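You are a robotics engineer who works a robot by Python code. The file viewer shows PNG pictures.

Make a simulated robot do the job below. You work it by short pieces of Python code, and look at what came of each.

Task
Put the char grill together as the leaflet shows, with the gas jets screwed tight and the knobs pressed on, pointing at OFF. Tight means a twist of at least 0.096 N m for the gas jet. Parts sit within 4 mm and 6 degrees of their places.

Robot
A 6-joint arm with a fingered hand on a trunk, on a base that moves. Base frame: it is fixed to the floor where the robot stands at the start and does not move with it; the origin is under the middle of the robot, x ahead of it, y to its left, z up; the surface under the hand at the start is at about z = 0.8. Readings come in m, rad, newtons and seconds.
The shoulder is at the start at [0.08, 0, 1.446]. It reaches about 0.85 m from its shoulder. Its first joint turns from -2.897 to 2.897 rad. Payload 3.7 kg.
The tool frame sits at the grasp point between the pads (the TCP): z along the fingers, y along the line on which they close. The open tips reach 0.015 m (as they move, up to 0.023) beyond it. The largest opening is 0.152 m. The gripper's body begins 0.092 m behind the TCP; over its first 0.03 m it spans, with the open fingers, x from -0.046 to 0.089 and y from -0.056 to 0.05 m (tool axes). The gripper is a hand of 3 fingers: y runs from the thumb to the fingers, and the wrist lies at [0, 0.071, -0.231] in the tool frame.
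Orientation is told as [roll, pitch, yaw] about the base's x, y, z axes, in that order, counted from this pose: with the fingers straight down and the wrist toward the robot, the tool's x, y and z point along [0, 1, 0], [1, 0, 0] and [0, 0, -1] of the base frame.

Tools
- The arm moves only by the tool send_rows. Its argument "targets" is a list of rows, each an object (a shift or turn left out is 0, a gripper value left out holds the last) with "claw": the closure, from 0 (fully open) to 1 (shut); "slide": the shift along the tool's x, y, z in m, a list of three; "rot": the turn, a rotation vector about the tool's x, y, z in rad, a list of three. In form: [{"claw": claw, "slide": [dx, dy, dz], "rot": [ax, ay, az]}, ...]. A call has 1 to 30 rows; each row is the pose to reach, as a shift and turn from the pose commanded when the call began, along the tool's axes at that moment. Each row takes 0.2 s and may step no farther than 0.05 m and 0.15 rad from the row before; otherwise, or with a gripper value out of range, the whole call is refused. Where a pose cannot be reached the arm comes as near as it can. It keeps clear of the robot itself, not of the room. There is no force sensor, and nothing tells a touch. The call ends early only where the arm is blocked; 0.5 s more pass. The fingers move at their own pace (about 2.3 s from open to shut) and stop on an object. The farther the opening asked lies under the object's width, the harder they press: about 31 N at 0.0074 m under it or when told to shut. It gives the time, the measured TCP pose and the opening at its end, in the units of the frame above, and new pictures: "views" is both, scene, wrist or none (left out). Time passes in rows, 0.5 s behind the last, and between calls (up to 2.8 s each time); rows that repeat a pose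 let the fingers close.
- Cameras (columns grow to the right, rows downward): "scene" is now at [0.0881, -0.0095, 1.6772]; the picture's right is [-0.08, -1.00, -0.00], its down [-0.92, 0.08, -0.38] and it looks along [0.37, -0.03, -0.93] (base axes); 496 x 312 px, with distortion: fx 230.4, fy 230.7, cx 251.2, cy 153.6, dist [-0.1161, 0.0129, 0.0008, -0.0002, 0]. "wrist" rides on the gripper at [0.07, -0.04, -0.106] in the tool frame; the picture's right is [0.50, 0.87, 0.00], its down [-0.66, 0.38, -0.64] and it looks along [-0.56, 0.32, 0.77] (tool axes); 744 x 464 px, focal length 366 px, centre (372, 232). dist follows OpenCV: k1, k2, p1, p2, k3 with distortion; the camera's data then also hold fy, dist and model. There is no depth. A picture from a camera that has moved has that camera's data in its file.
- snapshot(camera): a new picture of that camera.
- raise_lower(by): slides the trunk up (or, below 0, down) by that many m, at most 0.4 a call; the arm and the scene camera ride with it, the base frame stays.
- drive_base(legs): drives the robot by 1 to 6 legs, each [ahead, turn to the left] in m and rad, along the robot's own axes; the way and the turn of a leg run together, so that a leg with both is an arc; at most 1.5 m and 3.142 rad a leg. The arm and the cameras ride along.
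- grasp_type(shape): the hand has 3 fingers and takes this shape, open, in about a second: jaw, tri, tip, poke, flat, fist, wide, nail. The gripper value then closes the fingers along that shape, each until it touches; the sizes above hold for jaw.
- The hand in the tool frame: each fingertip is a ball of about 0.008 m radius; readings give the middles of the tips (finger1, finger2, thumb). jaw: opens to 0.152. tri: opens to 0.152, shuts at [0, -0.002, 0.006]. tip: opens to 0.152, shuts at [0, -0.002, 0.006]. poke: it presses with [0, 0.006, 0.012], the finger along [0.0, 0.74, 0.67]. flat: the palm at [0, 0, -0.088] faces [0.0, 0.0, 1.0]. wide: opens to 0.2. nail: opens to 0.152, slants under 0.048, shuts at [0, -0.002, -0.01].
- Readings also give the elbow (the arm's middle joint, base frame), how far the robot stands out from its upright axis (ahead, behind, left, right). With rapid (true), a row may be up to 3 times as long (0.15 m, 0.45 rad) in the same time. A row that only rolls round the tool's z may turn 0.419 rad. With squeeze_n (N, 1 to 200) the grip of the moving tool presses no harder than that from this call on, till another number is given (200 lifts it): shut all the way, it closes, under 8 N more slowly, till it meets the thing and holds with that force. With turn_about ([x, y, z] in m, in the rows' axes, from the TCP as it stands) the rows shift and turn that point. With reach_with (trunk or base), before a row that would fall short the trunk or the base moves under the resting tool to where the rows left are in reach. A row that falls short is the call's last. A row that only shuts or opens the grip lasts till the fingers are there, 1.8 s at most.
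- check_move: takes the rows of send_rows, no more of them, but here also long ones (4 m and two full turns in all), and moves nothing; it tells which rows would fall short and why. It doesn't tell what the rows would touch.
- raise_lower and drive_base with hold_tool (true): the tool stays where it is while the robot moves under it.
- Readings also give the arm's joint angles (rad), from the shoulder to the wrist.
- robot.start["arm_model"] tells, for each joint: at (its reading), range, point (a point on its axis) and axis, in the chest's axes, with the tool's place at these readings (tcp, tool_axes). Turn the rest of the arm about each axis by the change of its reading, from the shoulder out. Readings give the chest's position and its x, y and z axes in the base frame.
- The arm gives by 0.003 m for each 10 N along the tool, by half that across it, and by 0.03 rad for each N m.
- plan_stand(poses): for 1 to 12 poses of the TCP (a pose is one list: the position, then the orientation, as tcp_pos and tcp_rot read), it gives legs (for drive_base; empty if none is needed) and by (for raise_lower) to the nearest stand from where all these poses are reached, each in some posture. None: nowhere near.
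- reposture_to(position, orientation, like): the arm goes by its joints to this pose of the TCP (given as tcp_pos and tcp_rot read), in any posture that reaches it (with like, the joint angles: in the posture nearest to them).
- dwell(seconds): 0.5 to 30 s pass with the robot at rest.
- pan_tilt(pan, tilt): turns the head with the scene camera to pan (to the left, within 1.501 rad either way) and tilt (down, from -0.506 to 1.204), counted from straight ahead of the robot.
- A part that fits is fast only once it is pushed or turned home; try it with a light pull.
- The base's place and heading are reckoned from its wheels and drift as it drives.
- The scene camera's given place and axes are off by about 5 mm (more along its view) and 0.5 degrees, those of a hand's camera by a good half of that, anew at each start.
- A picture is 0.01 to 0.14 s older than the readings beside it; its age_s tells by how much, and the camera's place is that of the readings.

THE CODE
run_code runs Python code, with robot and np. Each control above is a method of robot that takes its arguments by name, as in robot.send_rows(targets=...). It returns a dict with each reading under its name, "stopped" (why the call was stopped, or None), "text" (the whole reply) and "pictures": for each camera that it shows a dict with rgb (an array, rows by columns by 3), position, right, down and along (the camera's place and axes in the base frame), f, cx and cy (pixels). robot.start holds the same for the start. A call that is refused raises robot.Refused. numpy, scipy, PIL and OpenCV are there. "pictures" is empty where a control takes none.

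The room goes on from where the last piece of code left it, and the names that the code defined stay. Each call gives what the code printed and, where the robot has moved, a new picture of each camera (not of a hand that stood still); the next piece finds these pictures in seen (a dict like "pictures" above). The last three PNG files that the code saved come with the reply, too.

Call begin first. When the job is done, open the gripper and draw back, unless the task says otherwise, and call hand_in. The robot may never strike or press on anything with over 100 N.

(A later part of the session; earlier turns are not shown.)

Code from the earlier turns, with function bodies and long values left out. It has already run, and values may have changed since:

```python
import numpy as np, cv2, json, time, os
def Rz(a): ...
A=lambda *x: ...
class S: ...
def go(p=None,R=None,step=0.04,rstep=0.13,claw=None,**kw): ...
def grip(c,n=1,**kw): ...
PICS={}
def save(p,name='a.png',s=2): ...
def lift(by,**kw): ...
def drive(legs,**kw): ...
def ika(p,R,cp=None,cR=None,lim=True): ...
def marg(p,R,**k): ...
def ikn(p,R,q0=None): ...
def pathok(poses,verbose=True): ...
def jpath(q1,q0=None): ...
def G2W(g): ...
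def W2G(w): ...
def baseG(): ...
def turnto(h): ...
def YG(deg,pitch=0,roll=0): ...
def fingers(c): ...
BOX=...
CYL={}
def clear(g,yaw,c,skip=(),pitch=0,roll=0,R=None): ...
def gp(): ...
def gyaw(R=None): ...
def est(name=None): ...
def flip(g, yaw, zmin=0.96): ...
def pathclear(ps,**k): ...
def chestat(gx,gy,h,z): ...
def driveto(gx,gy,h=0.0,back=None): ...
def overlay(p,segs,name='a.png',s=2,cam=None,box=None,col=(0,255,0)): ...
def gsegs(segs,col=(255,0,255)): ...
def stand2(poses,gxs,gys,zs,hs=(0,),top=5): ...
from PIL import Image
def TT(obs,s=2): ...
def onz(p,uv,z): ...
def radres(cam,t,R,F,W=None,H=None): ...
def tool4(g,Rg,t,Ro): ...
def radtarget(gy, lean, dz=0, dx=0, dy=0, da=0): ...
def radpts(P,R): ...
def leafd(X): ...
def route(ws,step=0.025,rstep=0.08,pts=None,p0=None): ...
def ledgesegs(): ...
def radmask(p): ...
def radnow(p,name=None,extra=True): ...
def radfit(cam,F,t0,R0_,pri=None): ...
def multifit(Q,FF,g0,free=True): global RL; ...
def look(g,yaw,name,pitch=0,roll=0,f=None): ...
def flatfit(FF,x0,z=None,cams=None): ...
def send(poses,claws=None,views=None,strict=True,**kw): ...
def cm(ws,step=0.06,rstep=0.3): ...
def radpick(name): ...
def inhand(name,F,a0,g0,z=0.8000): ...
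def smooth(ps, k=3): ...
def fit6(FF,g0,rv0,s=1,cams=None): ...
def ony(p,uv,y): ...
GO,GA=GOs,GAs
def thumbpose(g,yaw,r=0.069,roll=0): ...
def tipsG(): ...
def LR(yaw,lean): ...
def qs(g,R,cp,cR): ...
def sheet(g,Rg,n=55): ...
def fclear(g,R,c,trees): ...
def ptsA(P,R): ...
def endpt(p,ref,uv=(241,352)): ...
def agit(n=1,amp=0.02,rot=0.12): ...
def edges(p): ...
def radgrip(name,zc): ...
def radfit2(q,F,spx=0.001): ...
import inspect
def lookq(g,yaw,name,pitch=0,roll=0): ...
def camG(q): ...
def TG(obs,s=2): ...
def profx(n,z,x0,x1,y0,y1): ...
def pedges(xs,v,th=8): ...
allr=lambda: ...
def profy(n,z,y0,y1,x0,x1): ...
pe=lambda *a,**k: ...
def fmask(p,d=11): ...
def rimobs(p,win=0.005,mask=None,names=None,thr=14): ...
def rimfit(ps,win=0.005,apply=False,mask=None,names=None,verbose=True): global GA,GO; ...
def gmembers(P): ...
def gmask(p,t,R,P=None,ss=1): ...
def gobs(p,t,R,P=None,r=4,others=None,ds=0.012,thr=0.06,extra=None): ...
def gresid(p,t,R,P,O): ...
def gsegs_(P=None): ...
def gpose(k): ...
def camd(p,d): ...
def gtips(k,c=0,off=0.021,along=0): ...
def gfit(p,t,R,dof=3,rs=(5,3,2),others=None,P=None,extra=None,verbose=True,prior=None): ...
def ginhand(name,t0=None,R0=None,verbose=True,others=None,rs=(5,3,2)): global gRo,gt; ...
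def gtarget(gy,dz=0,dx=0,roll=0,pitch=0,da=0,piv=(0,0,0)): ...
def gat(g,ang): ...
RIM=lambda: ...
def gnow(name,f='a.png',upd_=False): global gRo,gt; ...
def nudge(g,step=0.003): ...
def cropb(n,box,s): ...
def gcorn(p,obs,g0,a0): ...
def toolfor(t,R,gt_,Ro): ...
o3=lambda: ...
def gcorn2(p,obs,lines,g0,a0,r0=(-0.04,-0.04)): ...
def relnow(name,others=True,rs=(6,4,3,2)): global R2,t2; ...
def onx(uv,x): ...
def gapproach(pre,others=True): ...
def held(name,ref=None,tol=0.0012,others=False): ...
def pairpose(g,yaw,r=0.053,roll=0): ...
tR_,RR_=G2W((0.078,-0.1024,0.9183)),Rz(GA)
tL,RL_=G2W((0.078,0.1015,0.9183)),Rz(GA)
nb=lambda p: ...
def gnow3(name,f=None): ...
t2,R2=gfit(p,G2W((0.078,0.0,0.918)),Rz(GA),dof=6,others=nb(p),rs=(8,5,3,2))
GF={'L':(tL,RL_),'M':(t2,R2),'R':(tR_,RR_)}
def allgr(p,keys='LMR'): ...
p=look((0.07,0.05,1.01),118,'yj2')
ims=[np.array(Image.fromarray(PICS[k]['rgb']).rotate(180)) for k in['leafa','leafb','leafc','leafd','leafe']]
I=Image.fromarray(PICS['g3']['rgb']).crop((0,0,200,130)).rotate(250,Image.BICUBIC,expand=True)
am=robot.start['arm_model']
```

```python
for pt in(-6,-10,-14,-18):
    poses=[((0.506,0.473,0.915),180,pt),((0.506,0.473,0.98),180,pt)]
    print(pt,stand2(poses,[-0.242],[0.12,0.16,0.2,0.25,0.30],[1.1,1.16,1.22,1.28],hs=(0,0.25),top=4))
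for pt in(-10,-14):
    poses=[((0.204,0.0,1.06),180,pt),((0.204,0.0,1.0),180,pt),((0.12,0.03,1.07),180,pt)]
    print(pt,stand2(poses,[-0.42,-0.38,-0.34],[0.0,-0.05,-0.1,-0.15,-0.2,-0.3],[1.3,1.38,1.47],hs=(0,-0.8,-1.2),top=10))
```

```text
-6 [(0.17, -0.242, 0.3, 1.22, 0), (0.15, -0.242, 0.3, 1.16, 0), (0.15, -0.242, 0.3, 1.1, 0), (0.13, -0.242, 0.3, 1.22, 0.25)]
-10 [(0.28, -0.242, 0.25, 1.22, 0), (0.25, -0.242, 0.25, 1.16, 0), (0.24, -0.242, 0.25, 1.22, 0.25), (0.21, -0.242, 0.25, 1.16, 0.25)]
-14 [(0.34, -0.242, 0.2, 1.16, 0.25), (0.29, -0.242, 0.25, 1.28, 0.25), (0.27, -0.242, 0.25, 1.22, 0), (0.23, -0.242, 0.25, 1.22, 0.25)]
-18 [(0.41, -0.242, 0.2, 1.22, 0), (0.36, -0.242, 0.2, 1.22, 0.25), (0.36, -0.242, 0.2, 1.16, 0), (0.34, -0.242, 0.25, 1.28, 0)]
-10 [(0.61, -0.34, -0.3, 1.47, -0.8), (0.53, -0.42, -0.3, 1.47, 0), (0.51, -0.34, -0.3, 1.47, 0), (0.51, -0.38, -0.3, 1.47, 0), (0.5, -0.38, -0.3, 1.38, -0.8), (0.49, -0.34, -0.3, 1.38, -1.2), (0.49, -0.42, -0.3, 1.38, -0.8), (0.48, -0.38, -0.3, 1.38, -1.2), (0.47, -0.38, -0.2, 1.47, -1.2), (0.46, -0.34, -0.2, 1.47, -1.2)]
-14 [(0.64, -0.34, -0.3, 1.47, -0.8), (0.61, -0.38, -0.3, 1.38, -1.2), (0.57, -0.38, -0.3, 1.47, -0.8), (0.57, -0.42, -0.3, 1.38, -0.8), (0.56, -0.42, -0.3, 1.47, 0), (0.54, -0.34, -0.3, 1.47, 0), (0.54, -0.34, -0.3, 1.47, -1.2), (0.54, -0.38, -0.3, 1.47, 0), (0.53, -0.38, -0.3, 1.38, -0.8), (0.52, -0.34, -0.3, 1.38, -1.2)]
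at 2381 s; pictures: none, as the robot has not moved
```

```python
import inspect
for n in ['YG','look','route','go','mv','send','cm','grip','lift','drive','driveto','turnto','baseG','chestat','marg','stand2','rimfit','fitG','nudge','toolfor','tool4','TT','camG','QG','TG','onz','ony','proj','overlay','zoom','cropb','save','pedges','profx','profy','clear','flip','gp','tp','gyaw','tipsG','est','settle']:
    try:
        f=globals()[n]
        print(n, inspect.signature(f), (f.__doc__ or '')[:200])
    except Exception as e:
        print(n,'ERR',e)
print(S)
print(baseG(), gp(), gyaw())
```

```text
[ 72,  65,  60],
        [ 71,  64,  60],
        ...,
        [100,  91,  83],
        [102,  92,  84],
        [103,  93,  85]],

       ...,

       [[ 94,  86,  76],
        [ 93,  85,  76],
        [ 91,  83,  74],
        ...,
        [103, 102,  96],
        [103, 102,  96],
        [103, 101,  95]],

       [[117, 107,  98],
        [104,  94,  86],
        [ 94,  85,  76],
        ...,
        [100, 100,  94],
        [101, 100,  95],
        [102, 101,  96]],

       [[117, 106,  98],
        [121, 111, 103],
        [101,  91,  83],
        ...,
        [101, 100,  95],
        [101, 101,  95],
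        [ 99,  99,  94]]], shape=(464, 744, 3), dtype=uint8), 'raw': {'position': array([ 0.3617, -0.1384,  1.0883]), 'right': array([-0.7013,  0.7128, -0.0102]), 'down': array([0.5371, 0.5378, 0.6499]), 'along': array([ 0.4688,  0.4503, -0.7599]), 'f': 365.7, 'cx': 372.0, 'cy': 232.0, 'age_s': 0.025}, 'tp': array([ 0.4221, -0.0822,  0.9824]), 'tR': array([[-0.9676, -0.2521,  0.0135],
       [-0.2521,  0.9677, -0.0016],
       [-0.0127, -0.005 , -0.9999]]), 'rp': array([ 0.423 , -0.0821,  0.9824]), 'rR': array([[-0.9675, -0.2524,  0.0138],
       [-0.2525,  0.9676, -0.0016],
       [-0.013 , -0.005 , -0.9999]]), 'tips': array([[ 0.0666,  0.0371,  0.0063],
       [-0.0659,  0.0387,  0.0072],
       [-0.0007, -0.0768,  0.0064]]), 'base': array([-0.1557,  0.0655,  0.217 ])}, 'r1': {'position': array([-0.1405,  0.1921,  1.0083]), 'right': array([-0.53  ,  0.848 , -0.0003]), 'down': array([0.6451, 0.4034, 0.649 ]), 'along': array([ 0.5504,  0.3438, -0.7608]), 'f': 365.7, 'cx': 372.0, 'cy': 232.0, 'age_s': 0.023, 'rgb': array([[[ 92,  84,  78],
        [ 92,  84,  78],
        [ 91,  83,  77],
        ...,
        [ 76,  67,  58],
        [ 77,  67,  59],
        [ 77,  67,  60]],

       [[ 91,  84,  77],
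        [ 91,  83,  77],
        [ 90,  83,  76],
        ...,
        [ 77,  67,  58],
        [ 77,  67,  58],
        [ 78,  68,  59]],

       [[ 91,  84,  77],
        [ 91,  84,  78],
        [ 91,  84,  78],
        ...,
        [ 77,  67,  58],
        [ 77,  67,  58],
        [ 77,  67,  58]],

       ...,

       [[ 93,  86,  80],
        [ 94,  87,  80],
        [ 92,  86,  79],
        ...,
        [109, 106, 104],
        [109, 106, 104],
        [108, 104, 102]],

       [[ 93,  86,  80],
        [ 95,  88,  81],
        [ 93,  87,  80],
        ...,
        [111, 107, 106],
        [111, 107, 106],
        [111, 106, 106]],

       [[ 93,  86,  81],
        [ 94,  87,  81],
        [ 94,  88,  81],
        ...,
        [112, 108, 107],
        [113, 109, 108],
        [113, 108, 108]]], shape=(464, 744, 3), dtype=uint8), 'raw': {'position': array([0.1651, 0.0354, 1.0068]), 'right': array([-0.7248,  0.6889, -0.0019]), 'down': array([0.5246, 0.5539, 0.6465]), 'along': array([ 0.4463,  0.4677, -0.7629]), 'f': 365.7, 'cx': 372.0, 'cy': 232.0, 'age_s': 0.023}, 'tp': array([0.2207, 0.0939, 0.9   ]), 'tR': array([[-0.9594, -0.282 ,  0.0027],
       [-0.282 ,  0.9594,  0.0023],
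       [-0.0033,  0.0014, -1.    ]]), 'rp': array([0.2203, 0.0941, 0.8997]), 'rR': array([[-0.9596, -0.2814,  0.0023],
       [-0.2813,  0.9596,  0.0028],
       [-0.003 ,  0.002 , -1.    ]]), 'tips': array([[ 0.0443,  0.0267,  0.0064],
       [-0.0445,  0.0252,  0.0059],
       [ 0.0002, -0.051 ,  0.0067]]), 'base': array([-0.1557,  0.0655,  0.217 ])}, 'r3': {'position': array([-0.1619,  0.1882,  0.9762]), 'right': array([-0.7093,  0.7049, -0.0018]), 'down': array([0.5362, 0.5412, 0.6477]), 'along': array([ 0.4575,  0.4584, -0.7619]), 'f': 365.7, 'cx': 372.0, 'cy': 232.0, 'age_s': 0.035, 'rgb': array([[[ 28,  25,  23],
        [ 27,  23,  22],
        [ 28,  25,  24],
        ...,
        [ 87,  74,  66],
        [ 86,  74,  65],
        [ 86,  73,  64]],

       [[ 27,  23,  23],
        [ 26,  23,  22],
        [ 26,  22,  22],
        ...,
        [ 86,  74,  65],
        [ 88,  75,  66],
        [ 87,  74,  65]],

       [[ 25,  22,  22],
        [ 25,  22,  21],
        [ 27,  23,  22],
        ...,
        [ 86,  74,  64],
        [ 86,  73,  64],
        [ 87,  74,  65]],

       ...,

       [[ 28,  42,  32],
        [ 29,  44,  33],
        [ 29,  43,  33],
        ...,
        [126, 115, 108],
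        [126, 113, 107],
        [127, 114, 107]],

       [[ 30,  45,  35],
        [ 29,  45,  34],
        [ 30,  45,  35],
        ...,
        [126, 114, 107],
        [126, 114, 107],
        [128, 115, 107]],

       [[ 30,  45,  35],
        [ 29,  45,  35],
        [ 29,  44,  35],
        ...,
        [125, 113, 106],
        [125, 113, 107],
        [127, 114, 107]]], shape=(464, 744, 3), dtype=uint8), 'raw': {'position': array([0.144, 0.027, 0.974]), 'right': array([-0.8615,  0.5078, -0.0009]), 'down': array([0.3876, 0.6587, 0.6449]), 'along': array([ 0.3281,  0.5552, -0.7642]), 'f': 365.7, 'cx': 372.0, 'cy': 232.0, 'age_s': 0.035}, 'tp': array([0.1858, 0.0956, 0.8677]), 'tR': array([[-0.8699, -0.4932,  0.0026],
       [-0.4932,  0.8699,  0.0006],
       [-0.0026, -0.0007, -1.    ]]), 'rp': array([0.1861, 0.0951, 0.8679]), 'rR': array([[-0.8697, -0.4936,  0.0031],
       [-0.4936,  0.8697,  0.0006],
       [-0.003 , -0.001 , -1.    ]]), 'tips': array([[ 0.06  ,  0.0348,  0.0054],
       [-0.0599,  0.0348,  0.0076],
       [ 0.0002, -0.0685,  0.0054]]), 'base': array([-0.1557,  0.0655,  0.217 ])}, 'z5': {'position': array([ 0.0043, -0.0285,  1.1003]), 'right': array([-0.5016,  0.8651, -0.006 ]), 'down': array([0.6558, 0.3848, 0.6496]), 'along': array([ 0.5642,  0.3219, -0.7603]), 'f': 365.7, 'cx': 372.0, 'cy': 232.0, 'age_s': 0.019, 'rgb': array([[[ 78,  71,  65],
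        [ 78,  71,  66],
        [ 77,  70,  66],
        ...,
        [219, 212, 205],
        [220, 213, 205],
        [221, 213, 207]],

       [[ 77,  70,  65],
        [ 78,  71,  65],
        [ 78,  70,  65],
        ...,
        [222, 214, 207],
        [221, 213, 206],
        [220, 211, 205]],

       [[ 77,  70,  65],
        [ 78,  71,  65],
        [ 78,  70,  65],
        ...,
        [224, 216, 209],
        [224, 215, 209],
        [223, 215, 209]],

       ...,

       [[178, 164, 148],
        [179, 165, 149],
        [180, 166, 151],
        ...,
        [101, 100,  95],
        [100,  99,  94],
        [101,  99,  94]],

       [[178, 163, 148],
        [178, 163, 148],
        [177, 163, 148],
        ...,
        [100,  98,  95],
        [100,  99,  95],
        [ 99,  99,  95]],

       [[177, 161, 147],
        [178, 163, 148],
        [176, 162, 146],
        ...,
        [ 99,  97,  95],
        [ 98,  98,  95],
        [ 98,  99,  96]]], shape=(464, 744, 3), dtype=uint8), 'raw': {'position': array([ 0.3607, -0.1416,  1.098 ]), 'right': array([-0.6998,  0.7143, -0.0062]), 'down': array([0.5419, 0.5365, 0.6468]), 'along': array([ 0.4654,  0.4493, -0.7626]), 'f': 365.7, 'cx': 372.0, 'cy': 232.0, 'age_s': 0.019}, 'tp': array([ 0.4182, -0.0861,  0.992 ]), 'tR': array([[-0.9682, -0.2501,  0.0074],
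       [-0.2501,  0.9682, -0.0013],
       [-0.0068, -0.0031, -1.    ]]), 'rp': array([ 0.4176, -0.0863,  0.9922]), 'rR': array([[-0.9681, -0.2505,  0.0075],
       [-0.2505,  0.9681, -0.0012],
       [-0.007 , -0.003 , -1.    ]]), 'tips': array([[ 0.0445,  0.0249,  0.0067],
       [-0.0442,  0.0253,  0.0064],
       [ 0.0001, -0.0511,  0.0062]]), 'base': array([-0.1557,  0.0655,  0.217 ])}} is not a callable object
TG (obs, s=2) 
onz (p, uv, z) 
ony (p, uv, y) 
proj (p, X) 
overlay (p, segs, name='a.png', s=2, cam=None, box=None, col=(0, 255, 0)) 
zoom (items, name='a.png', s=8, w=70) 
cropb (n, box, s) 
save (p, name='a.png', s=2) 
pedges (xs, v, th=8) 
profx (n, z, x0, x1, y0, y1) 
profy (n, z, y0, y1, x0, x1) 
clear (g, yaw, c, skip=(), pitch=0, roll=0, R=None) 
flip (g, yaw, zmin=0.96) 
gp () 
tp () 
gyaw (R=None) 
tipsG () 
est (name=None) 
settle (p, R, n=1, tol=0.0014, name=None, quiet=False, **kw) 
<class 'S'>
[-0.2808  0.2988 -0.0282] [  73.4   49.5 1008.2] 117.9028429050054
at 2381 s; pictures: none, as the robot has not moved
```

```python
import types
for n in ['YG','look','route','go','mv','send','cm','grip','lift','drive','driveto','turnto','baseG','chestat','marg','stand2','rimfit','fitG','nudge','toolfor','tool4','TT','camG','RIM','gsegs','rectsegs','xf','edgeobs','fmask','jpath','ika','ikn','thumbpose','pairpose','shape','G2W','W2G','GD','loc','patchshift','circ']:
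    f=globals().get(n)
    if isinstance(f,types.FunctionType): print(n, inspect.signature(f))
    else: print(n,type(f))
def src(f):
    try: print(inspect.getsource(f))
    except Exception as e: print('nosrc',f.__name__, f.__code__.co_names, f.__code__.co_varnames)
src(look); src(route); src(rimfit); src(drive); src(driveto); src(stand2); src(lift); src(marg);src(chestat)
```

```text
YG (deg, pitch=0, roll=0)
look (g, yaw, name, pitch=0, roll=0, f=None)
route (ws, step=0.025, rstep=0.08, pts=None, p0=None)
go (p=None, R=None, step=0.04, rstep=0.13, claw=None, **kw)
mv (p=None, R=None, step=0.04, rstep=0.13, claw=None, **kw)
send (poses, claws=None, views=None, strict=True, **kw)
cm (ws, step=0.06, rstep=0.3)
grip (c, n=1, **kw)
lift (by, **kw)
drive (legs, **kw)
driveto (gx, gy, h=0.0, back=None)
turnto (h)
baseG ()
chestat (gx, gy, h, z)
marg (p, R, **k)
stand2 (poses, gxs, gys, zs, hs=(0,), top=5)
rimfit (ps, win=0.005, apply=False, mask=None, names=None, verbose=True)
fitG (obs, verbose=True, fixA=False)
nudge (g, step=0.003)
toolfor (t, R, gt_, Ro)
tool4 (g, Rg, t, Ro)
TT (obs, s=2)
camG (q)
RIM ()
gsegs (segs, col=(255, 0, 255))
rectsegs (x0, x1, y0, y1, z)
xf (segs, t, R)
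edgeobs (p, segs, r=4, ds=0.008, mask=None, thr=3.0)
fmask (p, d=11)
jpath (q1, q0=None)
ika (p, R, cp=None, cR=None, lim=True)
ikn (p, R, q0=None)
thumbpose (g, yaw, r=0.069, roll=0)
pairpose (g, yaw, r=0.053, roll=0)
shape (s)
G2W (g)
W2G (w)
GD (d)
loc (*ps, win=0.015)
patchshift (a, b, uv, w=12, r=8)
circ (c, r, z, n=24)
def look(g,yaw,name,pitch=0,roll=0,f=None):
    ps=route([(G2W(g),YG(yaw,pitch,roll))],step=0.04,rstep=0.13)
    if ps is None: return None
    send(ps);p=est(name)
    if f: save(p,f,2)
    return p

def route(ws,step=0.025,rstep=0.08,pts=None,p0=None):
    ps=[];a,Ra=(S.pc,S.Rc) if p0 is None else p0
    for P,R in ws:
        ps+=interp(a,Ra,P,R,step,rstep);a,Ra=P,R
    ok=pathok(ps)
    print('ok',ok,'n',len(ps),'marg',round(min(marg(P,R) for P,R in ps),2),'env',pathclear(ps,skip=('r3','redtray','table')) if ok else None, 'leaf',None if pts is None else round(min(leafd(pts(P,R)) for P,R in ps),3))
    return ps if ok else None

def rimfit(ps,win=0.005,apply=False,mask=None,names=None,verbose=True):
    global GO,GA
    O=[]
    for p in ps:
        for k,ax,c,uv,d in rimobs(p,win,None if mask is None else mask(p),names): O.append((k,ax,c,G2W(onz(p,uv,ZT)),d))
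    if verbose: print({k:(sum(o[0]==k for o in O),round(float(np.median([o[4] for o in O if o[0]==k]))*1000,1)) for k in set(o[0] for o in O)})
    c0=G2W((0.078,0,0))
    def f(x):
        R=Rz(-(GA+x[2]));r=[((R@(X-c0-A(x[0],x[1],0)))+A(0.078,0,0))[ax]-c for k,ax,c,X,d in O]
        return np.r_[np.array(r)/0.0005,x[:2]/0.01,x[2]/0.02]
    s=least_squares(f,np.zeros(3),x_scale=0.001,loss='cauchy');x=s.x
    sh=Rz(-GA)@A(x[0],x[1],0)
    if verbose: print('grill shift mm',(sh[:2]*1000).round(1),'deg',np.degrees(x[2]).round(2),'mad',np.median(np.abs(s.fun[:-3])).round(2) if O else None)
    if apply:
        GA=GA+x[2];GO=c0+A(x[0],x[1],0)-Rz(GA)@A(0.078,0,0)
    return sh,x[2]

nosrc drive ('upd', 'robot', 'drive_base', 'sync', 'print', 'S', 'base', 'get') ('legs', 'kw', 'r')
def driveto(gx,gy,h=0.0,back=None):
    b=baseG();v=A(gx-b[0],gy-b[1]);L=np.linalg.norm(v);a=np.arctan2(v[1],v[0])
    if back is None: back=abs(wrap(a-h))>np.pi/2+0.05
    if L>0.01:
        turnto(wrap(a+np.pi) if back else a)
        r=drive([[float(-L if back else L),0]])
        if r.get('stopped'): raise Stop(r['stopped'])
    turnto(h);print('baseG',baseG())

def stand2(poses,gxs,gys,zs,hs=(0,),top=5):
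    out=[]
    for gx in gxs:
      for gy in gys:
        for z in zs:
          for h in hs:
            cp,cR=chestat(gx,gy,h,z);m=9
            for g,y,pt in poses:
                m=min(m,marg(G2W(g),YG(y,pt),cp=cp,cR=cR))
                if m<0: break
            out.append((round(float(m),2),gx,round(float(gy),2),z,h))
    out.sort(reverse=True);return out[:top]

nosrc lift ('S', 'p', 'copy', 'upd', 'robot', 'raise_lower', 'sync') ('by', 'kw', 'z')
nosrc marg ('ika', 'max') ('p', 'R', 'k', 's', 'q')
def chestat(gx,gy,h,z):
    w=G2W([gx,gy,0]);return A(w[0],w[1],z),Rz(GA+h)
at 2381 s; pictures: none, as the robot has not moved
```

```python
r=robot.snapshot(camera='scene')
p=r['pictures']['scene'];save(p,'a.png',3)
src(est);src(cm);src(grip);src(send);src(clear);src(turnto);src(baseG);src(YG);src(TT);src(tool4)
print(S.q, S.cp)
```

```text
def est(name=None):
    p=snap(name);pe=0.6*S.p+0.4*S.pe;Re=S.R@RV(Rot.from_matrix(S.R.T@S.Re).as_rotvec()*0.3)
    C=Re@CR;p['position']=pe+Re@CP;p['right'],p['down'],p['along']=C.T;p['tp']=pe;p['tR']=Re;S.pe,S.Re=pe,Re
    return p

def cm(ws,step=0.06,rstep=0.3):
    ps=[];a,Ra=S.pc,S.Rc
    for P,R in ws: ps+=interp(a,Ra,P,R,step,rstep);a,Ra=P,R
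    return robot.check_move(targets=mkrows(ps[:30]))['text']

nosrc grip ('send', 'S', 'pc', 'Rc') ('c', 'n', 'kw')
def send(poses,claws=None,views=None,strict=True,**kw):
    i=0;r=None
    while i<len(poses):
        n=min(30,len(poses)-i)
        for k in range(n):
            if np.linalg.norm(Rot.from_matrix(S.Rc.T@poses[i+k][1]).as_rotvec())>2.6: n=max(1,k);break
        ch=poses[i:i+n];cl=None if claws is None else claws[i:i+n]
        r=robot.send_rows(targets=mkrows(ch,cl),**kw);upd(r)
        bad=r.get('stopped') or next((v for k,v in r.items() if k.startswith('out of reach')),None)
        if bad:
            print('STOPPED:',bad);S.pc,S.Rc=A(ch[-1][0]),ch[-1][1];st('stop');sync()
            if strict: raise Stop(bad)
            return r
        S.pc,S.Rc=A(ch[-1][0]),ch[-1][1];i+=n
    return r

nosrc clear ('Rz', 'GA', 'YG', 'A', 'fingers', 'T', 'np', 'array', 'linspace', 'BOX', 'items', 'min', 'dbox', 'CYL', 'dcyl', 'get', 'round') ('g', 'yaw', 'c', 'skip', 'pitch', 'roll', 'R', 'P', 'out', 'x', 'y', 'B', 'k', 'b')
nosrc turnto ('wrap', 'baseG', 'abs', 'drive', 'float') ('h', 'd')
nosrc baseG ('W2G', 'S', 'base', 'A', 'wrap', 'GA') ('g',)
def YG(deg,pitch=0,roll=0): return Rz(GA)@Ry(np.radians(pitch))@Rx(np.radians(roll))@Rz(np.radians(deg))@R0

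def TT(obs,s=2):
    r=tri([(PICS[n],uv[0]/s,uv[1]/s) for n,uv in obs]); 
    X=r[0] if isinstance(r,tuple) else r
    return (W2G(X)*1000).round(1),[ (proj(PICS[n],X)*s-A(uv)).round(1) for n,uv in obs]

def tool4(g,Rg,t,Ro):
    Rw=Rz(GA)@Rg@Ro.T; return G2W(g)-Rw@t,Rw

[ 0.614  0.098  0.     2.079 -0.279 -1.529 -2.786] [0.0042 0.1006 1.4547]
at 2381 s; pictures: a.png
```

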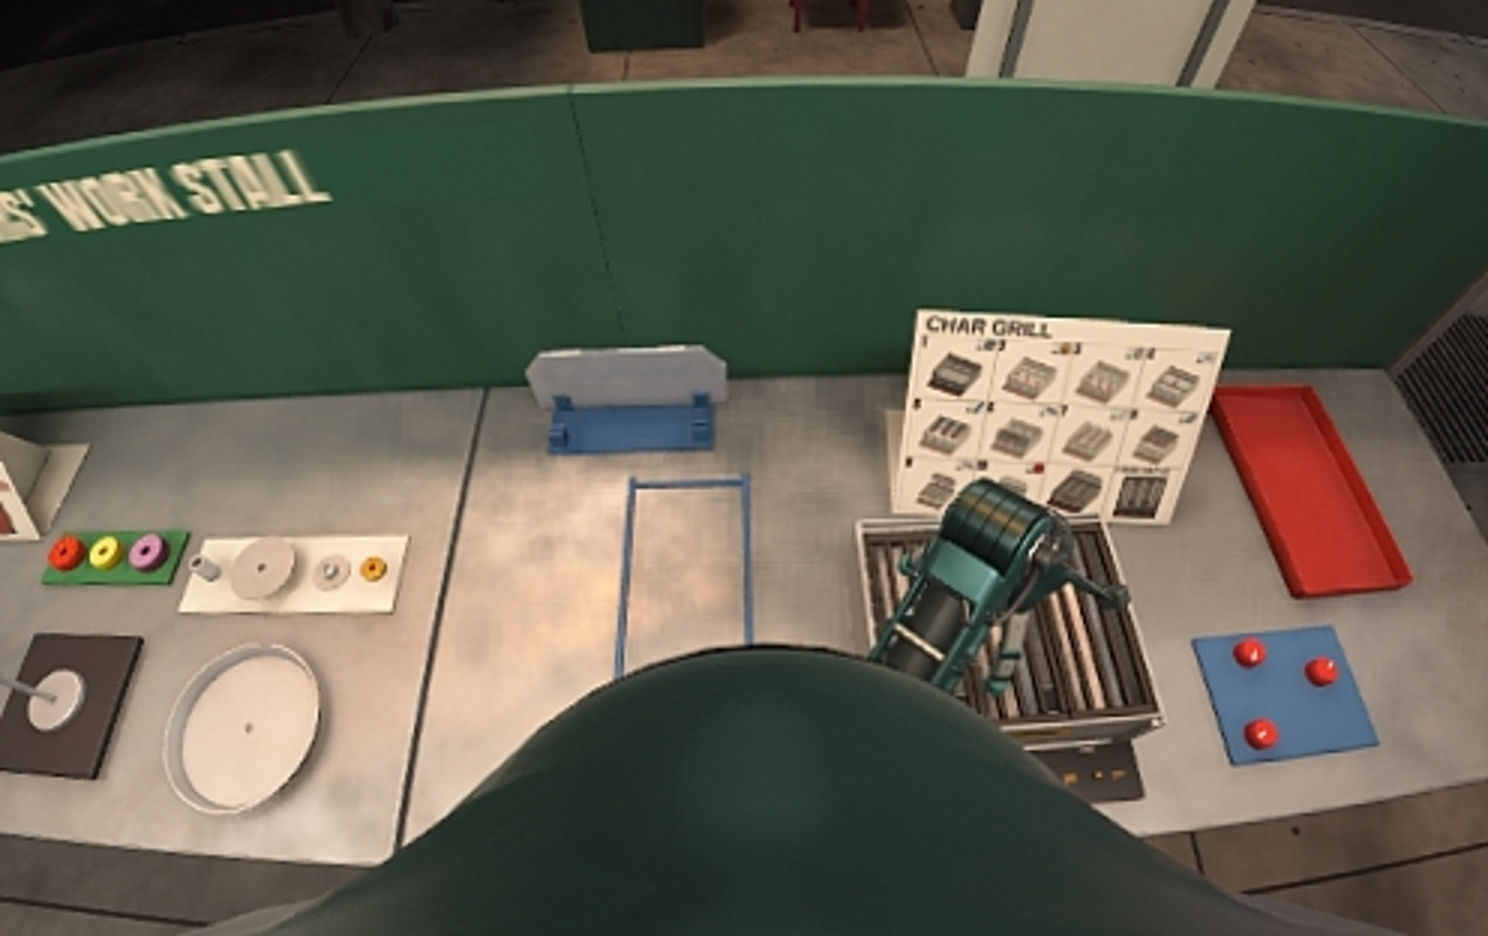

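```python
print({k:np.round(v,3).tolist() for k,v in BOX.items()});print(CYL)
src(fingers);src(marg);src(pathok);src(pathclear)
for c in (0.6,0.7,0.8,0.9):
    print(c,[(pt,clear((0.506,0.473,0.912),180,c,pitch=pt)) for pt in (-6,-10,-14)])
print('yaw0 place',stand2([((0.204,0,1.0),0,0),((0.204,0,1.06),0,0)],[-0.24,-0.3,-0.36],[0.3,0.2,0.1,0],[1.3,1.4,1.47],top=3))
for pt in (-8,-10,-12,-14):
    print(pt,stand2([((0.506,0.473,0.912),180,pt),((0.506,0.473,0.97),180,pt)],[-0.244],[0.298],[1.15,1.2,1.25,1.3,1.35],hs=(-0.03,0.15),top=4))
```

```text
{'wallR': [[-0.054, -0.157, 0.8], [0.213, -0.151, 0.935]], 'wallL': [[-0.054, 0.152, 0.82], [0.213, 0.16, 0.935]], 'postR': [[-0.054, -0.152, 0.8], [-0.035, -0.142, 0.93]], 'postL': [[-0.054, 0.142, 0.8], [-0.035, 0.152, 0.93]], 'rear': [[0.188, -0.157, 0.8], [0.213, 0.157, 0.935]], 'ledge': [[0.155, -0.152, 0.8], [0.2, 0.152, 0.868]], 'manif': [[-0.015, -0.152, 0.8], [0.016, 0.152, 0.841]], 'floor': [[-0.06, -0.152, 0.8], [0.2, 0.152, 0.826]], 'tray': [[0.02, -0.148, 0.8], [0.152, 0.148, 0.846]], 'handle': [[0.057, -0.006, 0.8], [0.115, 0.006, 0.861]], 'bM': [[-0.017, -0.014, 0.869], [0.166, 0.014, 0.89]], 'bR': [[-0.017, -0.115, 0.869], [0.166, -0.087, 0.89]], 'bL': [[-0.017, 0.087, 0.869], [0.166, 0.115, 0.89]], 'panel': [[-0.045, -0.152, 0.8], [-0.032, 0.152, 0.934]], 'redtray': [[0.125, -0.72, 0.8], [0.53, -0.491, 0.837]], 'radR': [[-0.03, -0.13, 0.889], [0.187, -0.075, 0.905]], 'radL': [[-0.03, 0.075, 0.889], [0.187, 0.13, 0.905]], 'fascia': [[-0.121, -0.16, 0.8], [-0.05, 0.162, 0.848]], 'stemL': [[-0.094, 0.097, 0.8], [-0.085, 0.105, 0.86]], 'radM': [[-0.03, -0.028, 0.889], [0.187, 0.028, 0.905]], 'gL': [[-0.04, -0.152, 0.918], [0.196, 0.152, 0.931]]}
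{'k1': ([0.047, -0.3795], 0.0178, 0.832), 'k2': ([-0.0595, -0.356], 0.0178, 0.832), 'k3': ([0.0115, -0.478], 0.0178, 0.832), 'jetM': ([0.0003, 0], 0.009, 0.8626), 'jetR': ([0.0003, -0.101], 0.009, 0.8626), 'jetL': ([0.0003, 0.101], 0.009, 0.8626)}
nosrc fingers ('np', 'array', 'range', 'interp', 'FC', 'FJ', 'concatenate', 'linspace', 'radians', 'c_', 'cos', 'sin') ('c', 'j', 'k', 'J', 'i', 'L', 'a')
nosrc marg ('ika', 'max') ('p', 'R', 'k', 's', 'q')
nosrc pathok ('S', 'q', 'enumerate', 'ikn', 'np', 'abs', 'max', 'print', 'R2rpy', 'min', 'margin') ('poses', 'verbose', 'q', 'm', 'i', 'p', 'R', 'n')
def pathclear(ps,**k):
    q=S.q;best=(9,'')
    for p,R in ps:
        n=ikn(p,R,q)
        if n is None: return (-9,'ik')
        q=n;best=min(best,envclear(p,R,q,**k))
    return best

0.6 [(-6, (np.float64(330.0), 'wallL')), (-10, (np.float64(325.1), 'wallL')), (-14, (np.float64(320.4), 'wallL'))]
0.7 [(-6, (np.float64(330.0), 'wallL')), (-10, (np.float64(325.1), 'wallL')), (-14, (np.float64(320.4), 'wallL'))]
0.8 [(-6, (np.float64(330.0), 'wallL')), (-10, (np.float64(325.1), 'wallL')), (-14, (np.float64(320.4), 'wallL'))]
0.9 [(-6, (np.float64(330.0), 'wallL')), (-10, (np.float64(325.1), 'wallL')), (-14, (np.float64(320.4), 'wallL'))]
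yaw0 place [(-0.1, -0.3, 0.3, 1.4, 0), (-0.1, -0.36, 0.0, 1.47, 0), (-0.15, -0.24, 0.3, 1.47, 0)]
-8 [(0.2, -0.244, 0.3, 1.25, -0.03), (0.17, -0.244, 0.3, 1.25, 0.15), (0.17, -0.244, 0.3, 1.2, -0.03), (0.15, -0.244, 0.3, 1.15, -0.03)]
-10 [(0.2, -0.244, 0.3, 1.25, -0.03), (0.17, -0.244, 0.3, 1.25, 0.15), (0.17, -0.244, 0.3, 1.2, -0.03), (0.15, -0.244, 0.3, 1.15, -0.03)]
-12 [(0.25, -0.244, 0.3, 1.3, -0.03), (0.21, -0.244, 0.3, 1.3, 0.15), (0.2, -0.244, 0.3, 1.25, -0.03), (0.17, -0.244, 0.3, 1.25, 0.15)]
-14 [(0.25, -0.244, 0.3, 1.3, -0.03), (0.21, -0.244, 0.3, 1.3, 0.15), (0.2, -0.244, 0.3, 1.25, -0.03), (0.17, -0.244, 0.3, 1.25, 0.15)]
at 2381 s; pictures: none, as the robot has not moved
```

```python
for c in (0.0,0.6,0.7,0.8,0.9,1.0):
    F=fingers(c);F=np.array(F).reshape(-1,3) if not isinstance(F,np.ndarray) else F.reshape(-1,F.shape[-1])
    th=F[(np.abs(F[:,0])<1e-3)&(F[:,1]<0)]
    print(c,[(round(y*1000),round(z*1000)) for y,z in th[::max(1,len(th)//7),1:3]])
BOX['back']=[[0.55,-1.2,0.8],[0.6,1.2,1.25]] if isinstance(BOX['wallR'],list) else np.array([[0.55,-1.2,0.8],[0.6,1.2,1.25]])
print(type(BOX['wallR']))
ps=route([(G2W((0.10,0.15,1.04)),YG(130)),(G2W((0.27,0.42,1.02)),YG(150,-5))],step=0.04,rstep=0.12)
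```

```text
0.0 [(-36, -97), (-49, -78), (-62, -59), (-68, -50), (-72, -38), (-76, -25), (-78, -19), (-81, -9), (-83, 1)]
0.6 [(-36, -97), (-45, -76), (-54, -56), (-59, -45), (-55, -33), (-52, -20), (-50, -13), (-45, -6), (-40, 2)]
0.7 [(-36, -97), (-44, -76), (-51, -54), (-55, -44), (-51, -31), (-46, -19), (-44, -13), (-38, -5), (-33, 2)]
0.8 [(-36, -97), (-42, -75), (-48, -53), (-51, -42), (-46, -30), (-40, -18), (-38, -12), (-31, -5), (-25, 2)]
0.9 [(-36, -97), (-40, -75), (-44, -53), (-46, -42), (-39, -30), (-33, -18), (-30, -12), (-24, -5), (-17, 2)]
1.0 [(-36, -97), (-38, -75), (-40, -52), (-41, -41), (-34, -29), (-27, -17), (-23, -11), (-17, -5), (-10, 2)]
<class 'tuple'>
ok True n 11 marg 0.21 env (0.069, 'grill') leaf None
at 2381 s; pictures: none, as the robot has not moved
```

```python
BOX['back']=(A(0.55,-1.2,0.8),A(0.6,1.2,1.25))
print(BOX['wallR'])
send(ps);p=est('gd0');save(p,'a.png',2);print(gp(),gyaw(),S.q)
```

```text
([-0.054, -0.157, 0.8], [0.213, -0.1513, 0.935])
[ 272.4  420.3 1017.7] 149.75929631427917 [-0.421  0.433  0.     1.585 -0.567 -1.477 -2.318]
at 2384 s; pictures: scene, wrist, a.png
```

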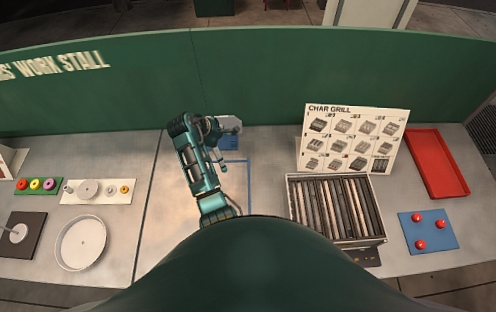

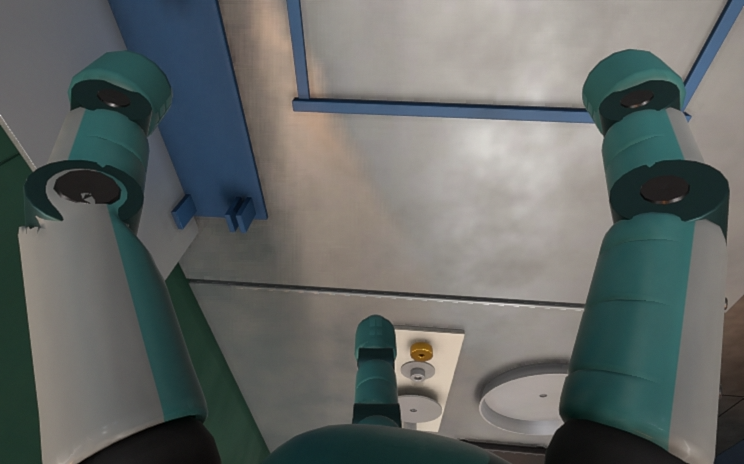

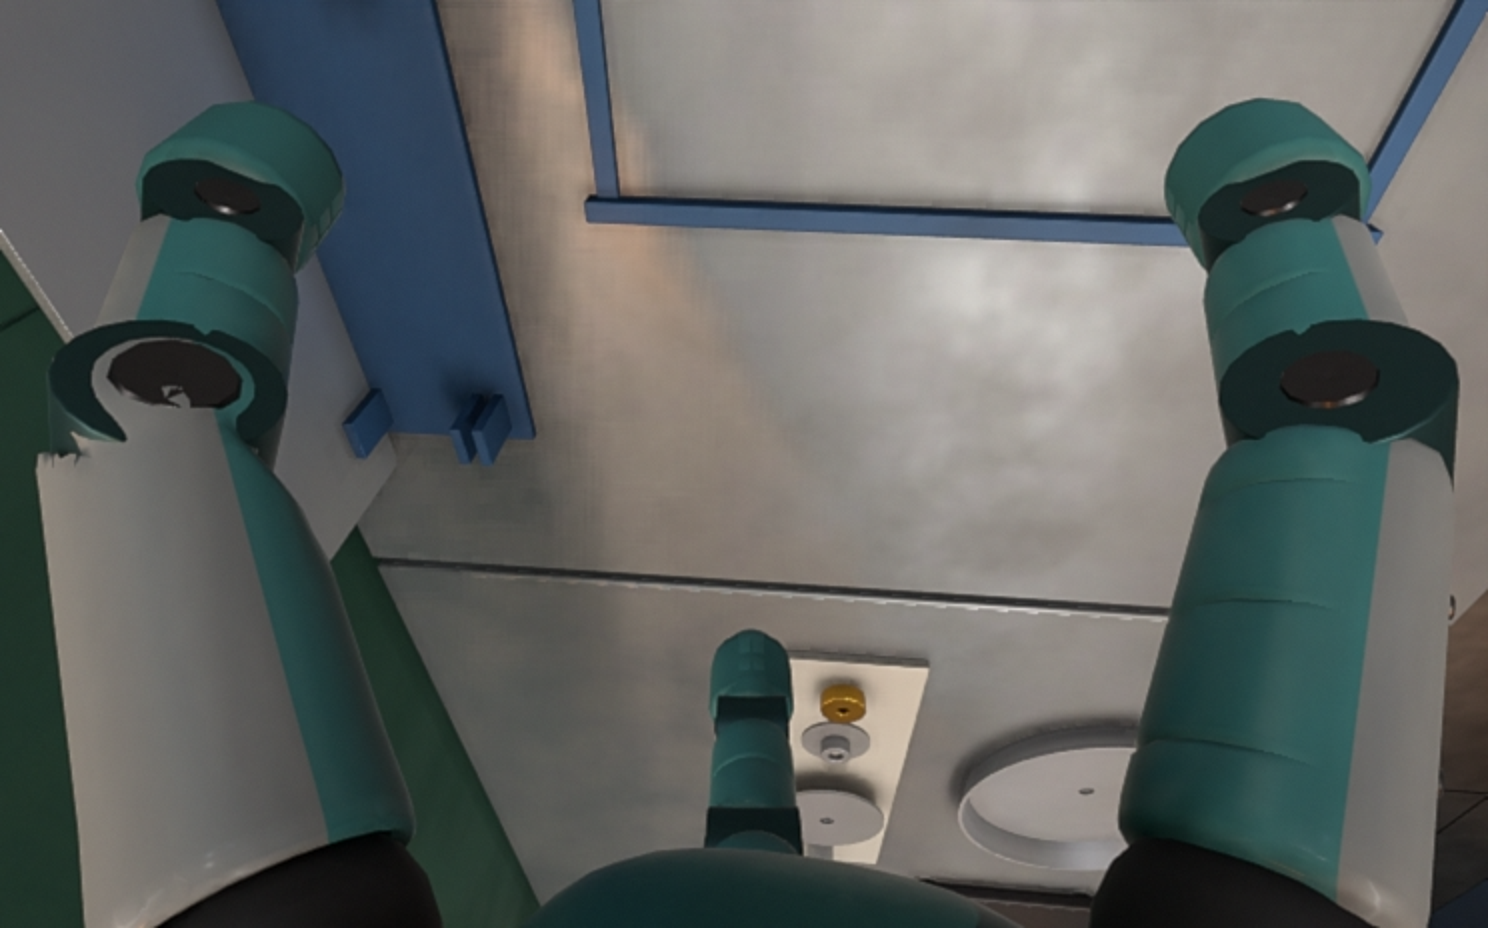

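```python
p=PICS['gd0']
for uv in [(378,565),(360,528),(540,905),(535,437),(395,432)]:
    print(uv,(onz(p,(uv[0]/2,uv[1]/2),0.8003)*1000).round(1))
r=drive([[0.036,0]]);print(r.get('stopped'),baseG(),gp())
r=lift(-0.19,hold_tool=True);print(S.cp,gp(),gyaw(),S.q)
```

```text
(378, 565) [552.7 726.3 800.3]
(360, 528) [552.9 689.4 800.3]
(540, 905) [ 554.7 1364.8  800.3]
(535, 437) [415.6 602.9 800.3]
(395, 432) [501.2 604.6 800.3]
base [0.0387 0.1095 0.216 ] None
None [-0.2465  0.2978 -0.0342] [ 310.3  421.1 1015.8]
[0.0396 0.1083 1.2683] [ 308.1  420.1 1018.4] 149.87388787330534 [-0.421  0.744  0.     1.84  -0.613 -1.948 -2.63 ]
at 2388 s; pictures: scene, wrist
```

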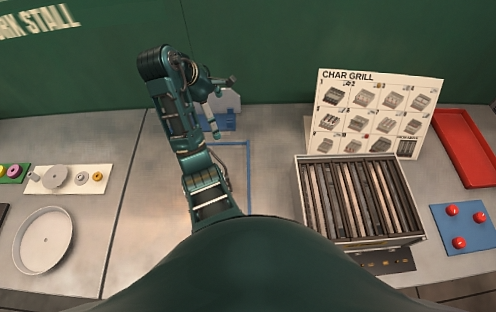

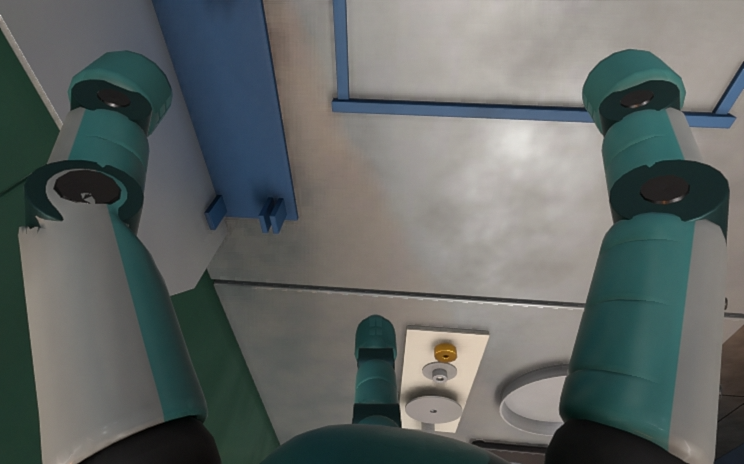

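```python
BOX['back']=([0.552,-1.2,0.8],[0.6,1.2,1.25])
grip(0.6)
ps=route([(G2W((0.42,0.44,1.01)),YG(165,-14))],step=0.03,rstep=0.08)
print(cm([(G2W((0.42,0.44,1.01)),YG(165,-14))])[:300])
if ps: send(ps);p=est('gd1');save(p,'a.png',2);print(gp(),gyaw(),S.q,S.cp)
```

```text
ok True n 4 marg 0.17 env (0.041, 'rack') leaf None
every row is in reach
fingertips at the last pose, as now bent (base frame): [[0.632, 0.38, 0.997], [0.632, 0.446, 1.001], [0.688, 0.412, 1.013]]
[ 417.1  438.4 1008.9] 164.5416074286544 [-0.368  0.831  0.     1.492 -0.433 -1.48  -2.672] [0.0393 0.1082 1.2684]
at 2392 s; pictures: scene, wrist, a.png
```

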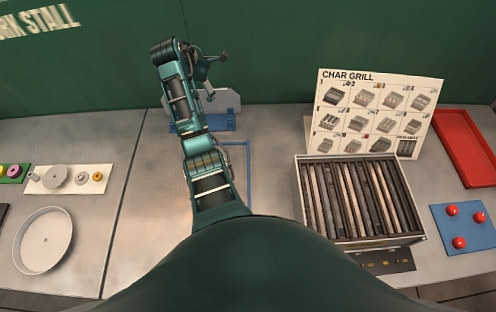

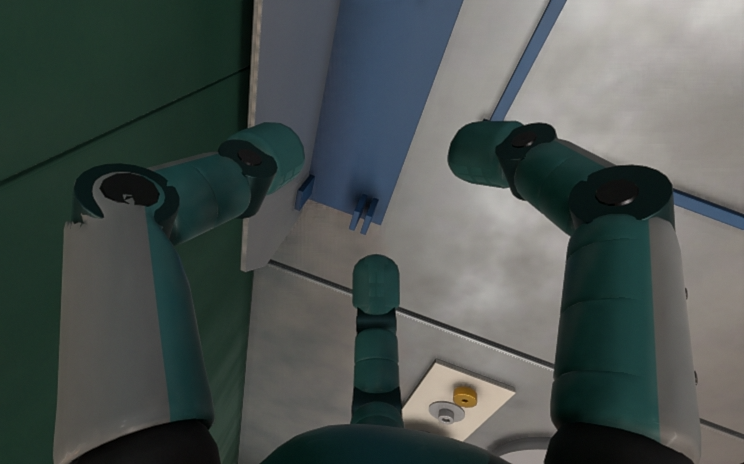

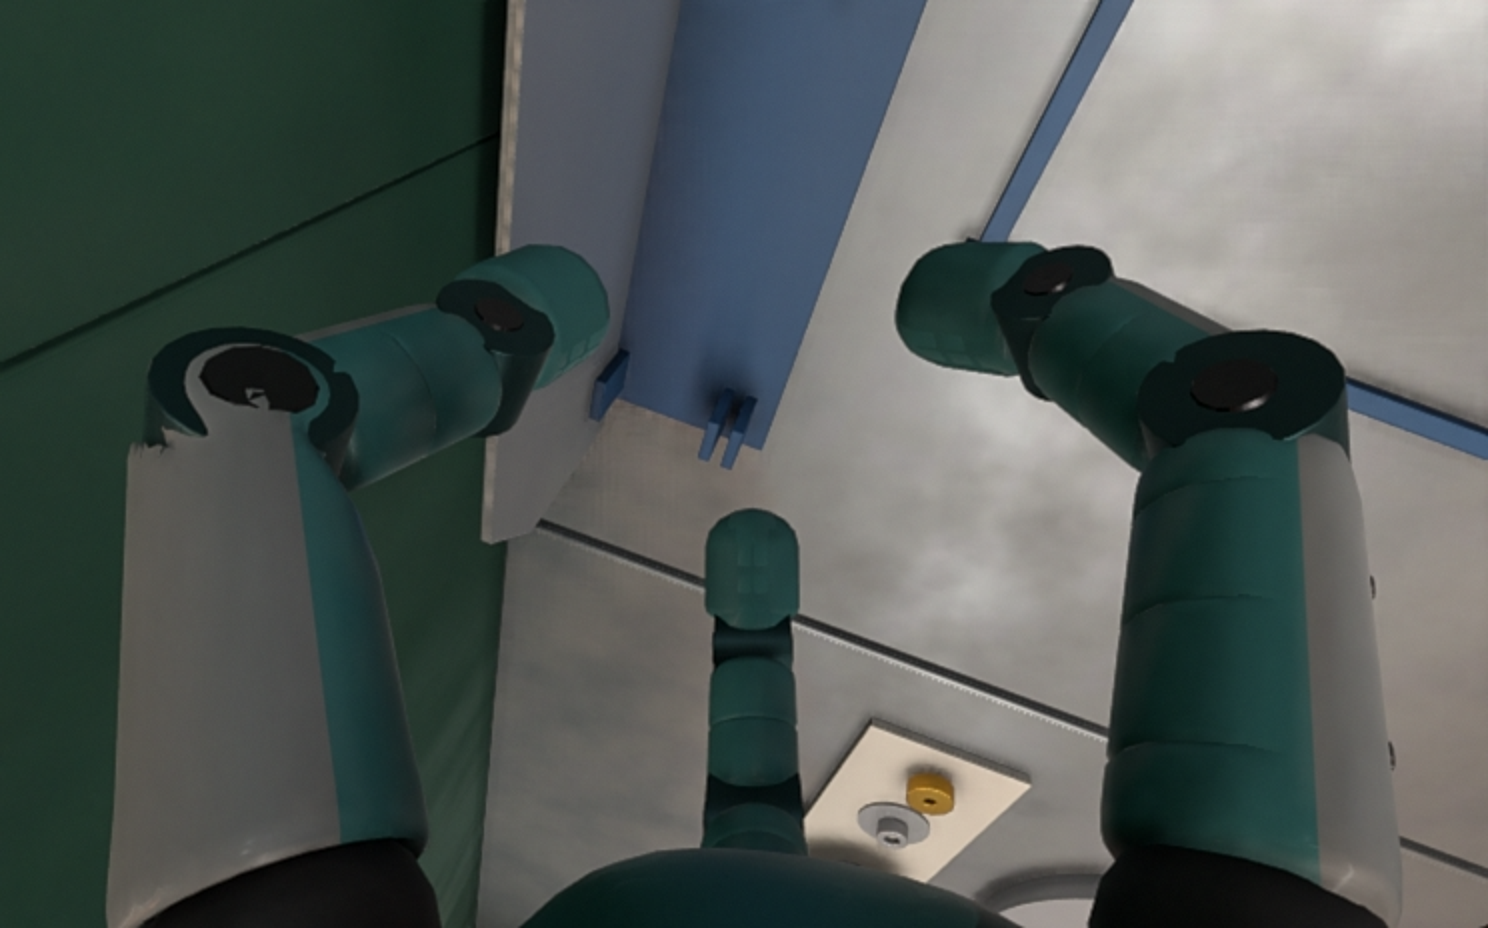

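```python
def guardsegs(x=0.5062,yc=0.4728,zt=0.9352,lean=1.7,W=0.151,H=0.130,cx=0.03,cz=0.03,t=0.0025):
    pts=[(-W,-H),(W,-H),(W,-cz),(W-cx,0),(-W+cx,0),(-W,-cz)]
    L=[]
    for s in (-t,t):
        P=[A(x+s+z*np.tan(np.radians(lean)),yc+y,zt+z) for y,z in pts]
        L+=[(P[i],P[(i+1)%6]) for i in range(6)]
    return L
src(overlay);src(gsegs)
p=look((0.40,0.33,1.0),155,'gd2',pitch=-16,f='a.png');print(gp(),S.q)
```

```text
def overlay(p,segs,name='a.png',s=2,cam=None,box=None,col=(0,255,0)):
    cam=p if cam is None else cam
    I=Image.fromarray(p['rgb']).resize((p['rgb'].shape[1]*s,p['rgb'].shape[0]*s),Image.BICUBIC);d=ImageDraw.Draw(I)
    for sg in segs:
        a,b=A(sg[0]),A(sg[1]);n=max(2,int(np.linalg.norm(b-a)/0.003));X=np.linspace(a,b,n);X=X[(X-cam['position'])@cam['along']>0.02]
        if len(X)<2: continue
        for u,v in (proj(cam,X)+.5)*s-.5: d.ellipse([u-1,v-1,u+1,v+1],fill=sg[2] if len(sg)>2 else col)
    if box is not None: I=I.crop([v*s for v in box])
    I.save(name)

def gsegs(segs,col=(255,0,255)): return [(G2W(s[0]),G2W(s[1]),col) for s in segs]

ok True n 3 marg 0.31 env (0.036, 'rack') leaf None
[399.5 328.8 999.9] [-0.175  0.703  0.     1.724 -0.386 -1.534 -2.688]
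at 2393 s; pictures: scene, wrist, a.png
```

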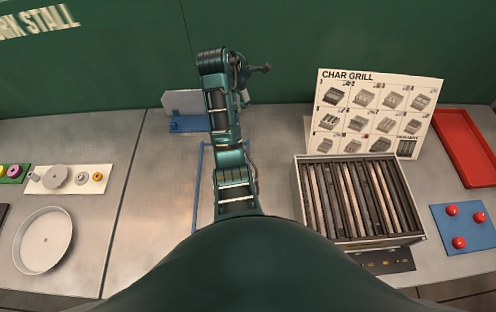

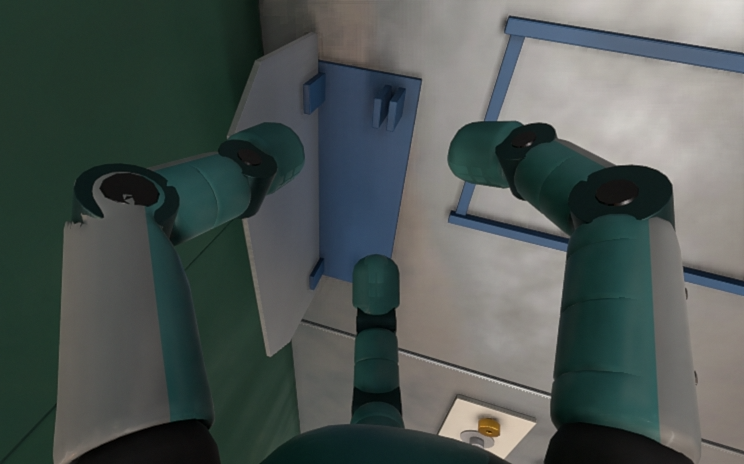

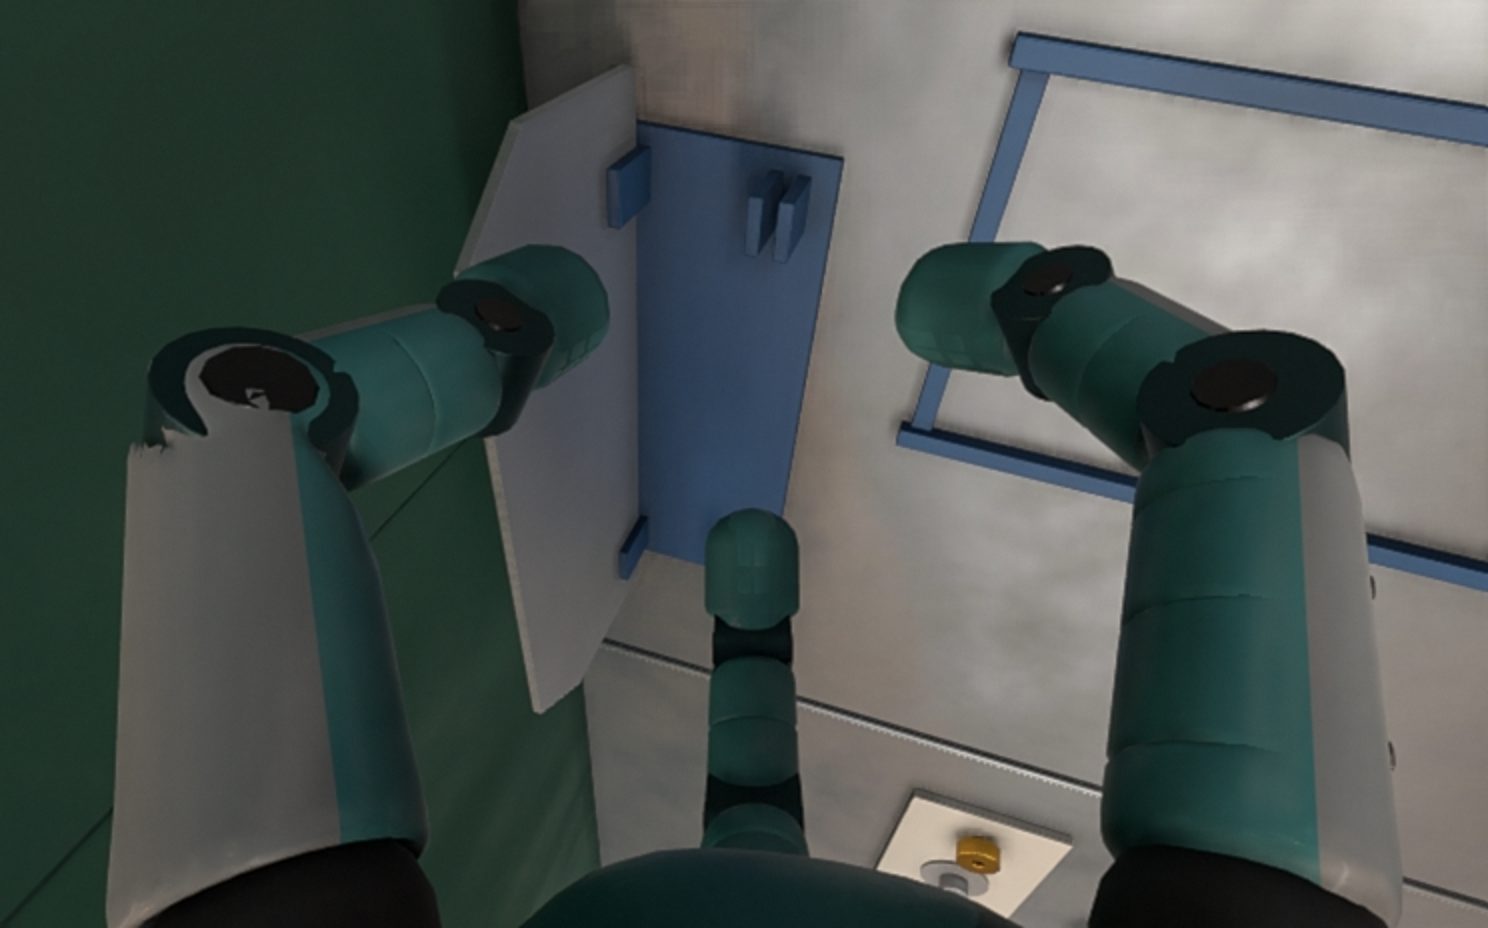

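```python
print('TL corner front',TT([('gd1',(495,543)),('gd2',(541,712))]))
print('L side top',TT([('gd1',(538,524)),('gd2',(585,678))]))
p=PICS['gd2']
for uv in [(518,5),(526,105),(586,690),(600,860)]: print('foot',(onz(p,(uv[0]/2,uv[1]/2),0.8003)*1000).round(1))
# wall seam : intersect planes
def plane(p,a,b):
    def ray(uv): return p['along']+p['right']*(uv[0]/2-p['cx'])/p['f']+p['down']*(uv[1]/2-p['cy'])/p['f']
    n=np.cross(ray(a),ray(b));n/=np.linalg.norm(n);return n,n@p['position']
n1,d1=plane(PICS['gd1'],(497,135),(2,368));n2,d2=plane(PICS['gd2'],(457,447),(2,918))
for z in (0.85,0.95,1.05):
    X=np.linalg.solve(np.array([n1,n2,[0,0,1]]),[d1,d2,z]);print('seam',(W2G(X)*1000).round(1))
overlay(PICS['gd2'],gsegs(guardsegs()),'a.png',2,box=(150,0,450,400));overlay(PICS['gd1'],gsegs(guardsegs()),'b.png',2,box=(150,0,450,400))
I=Image.new('RGB',(1200,800));I.paste(Image.open('a.png'),(0,0));I.paste(Image.open('b.png'),(600,0));I.resize((1800,1200),Image.BICUBIC).save('c.png')
import os;os.remove('a.png');os.remove('b.png')
```

```text
TL corner front (array([501.4, 590.7, 934.1]), [array([-1. , -0.5]), array([0.8, 0.3])])
L side top (array([499.3, 618.2, 893.1]), [array([1.5, 0.9]), array([-1.3, -0.6])])
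foot [553.7 305.8 800.3]
foot [554.4 343.2 800.3]
foot [550.9 797.4 800.3]
foot [ 552.6 1148.1  800.3]
seam [559.3 473.6 850. ]
seam [560.9 475.  950. ]
seam [ 562.5  476.3 1050. ]
at 2393 s; pictures: c.png
```

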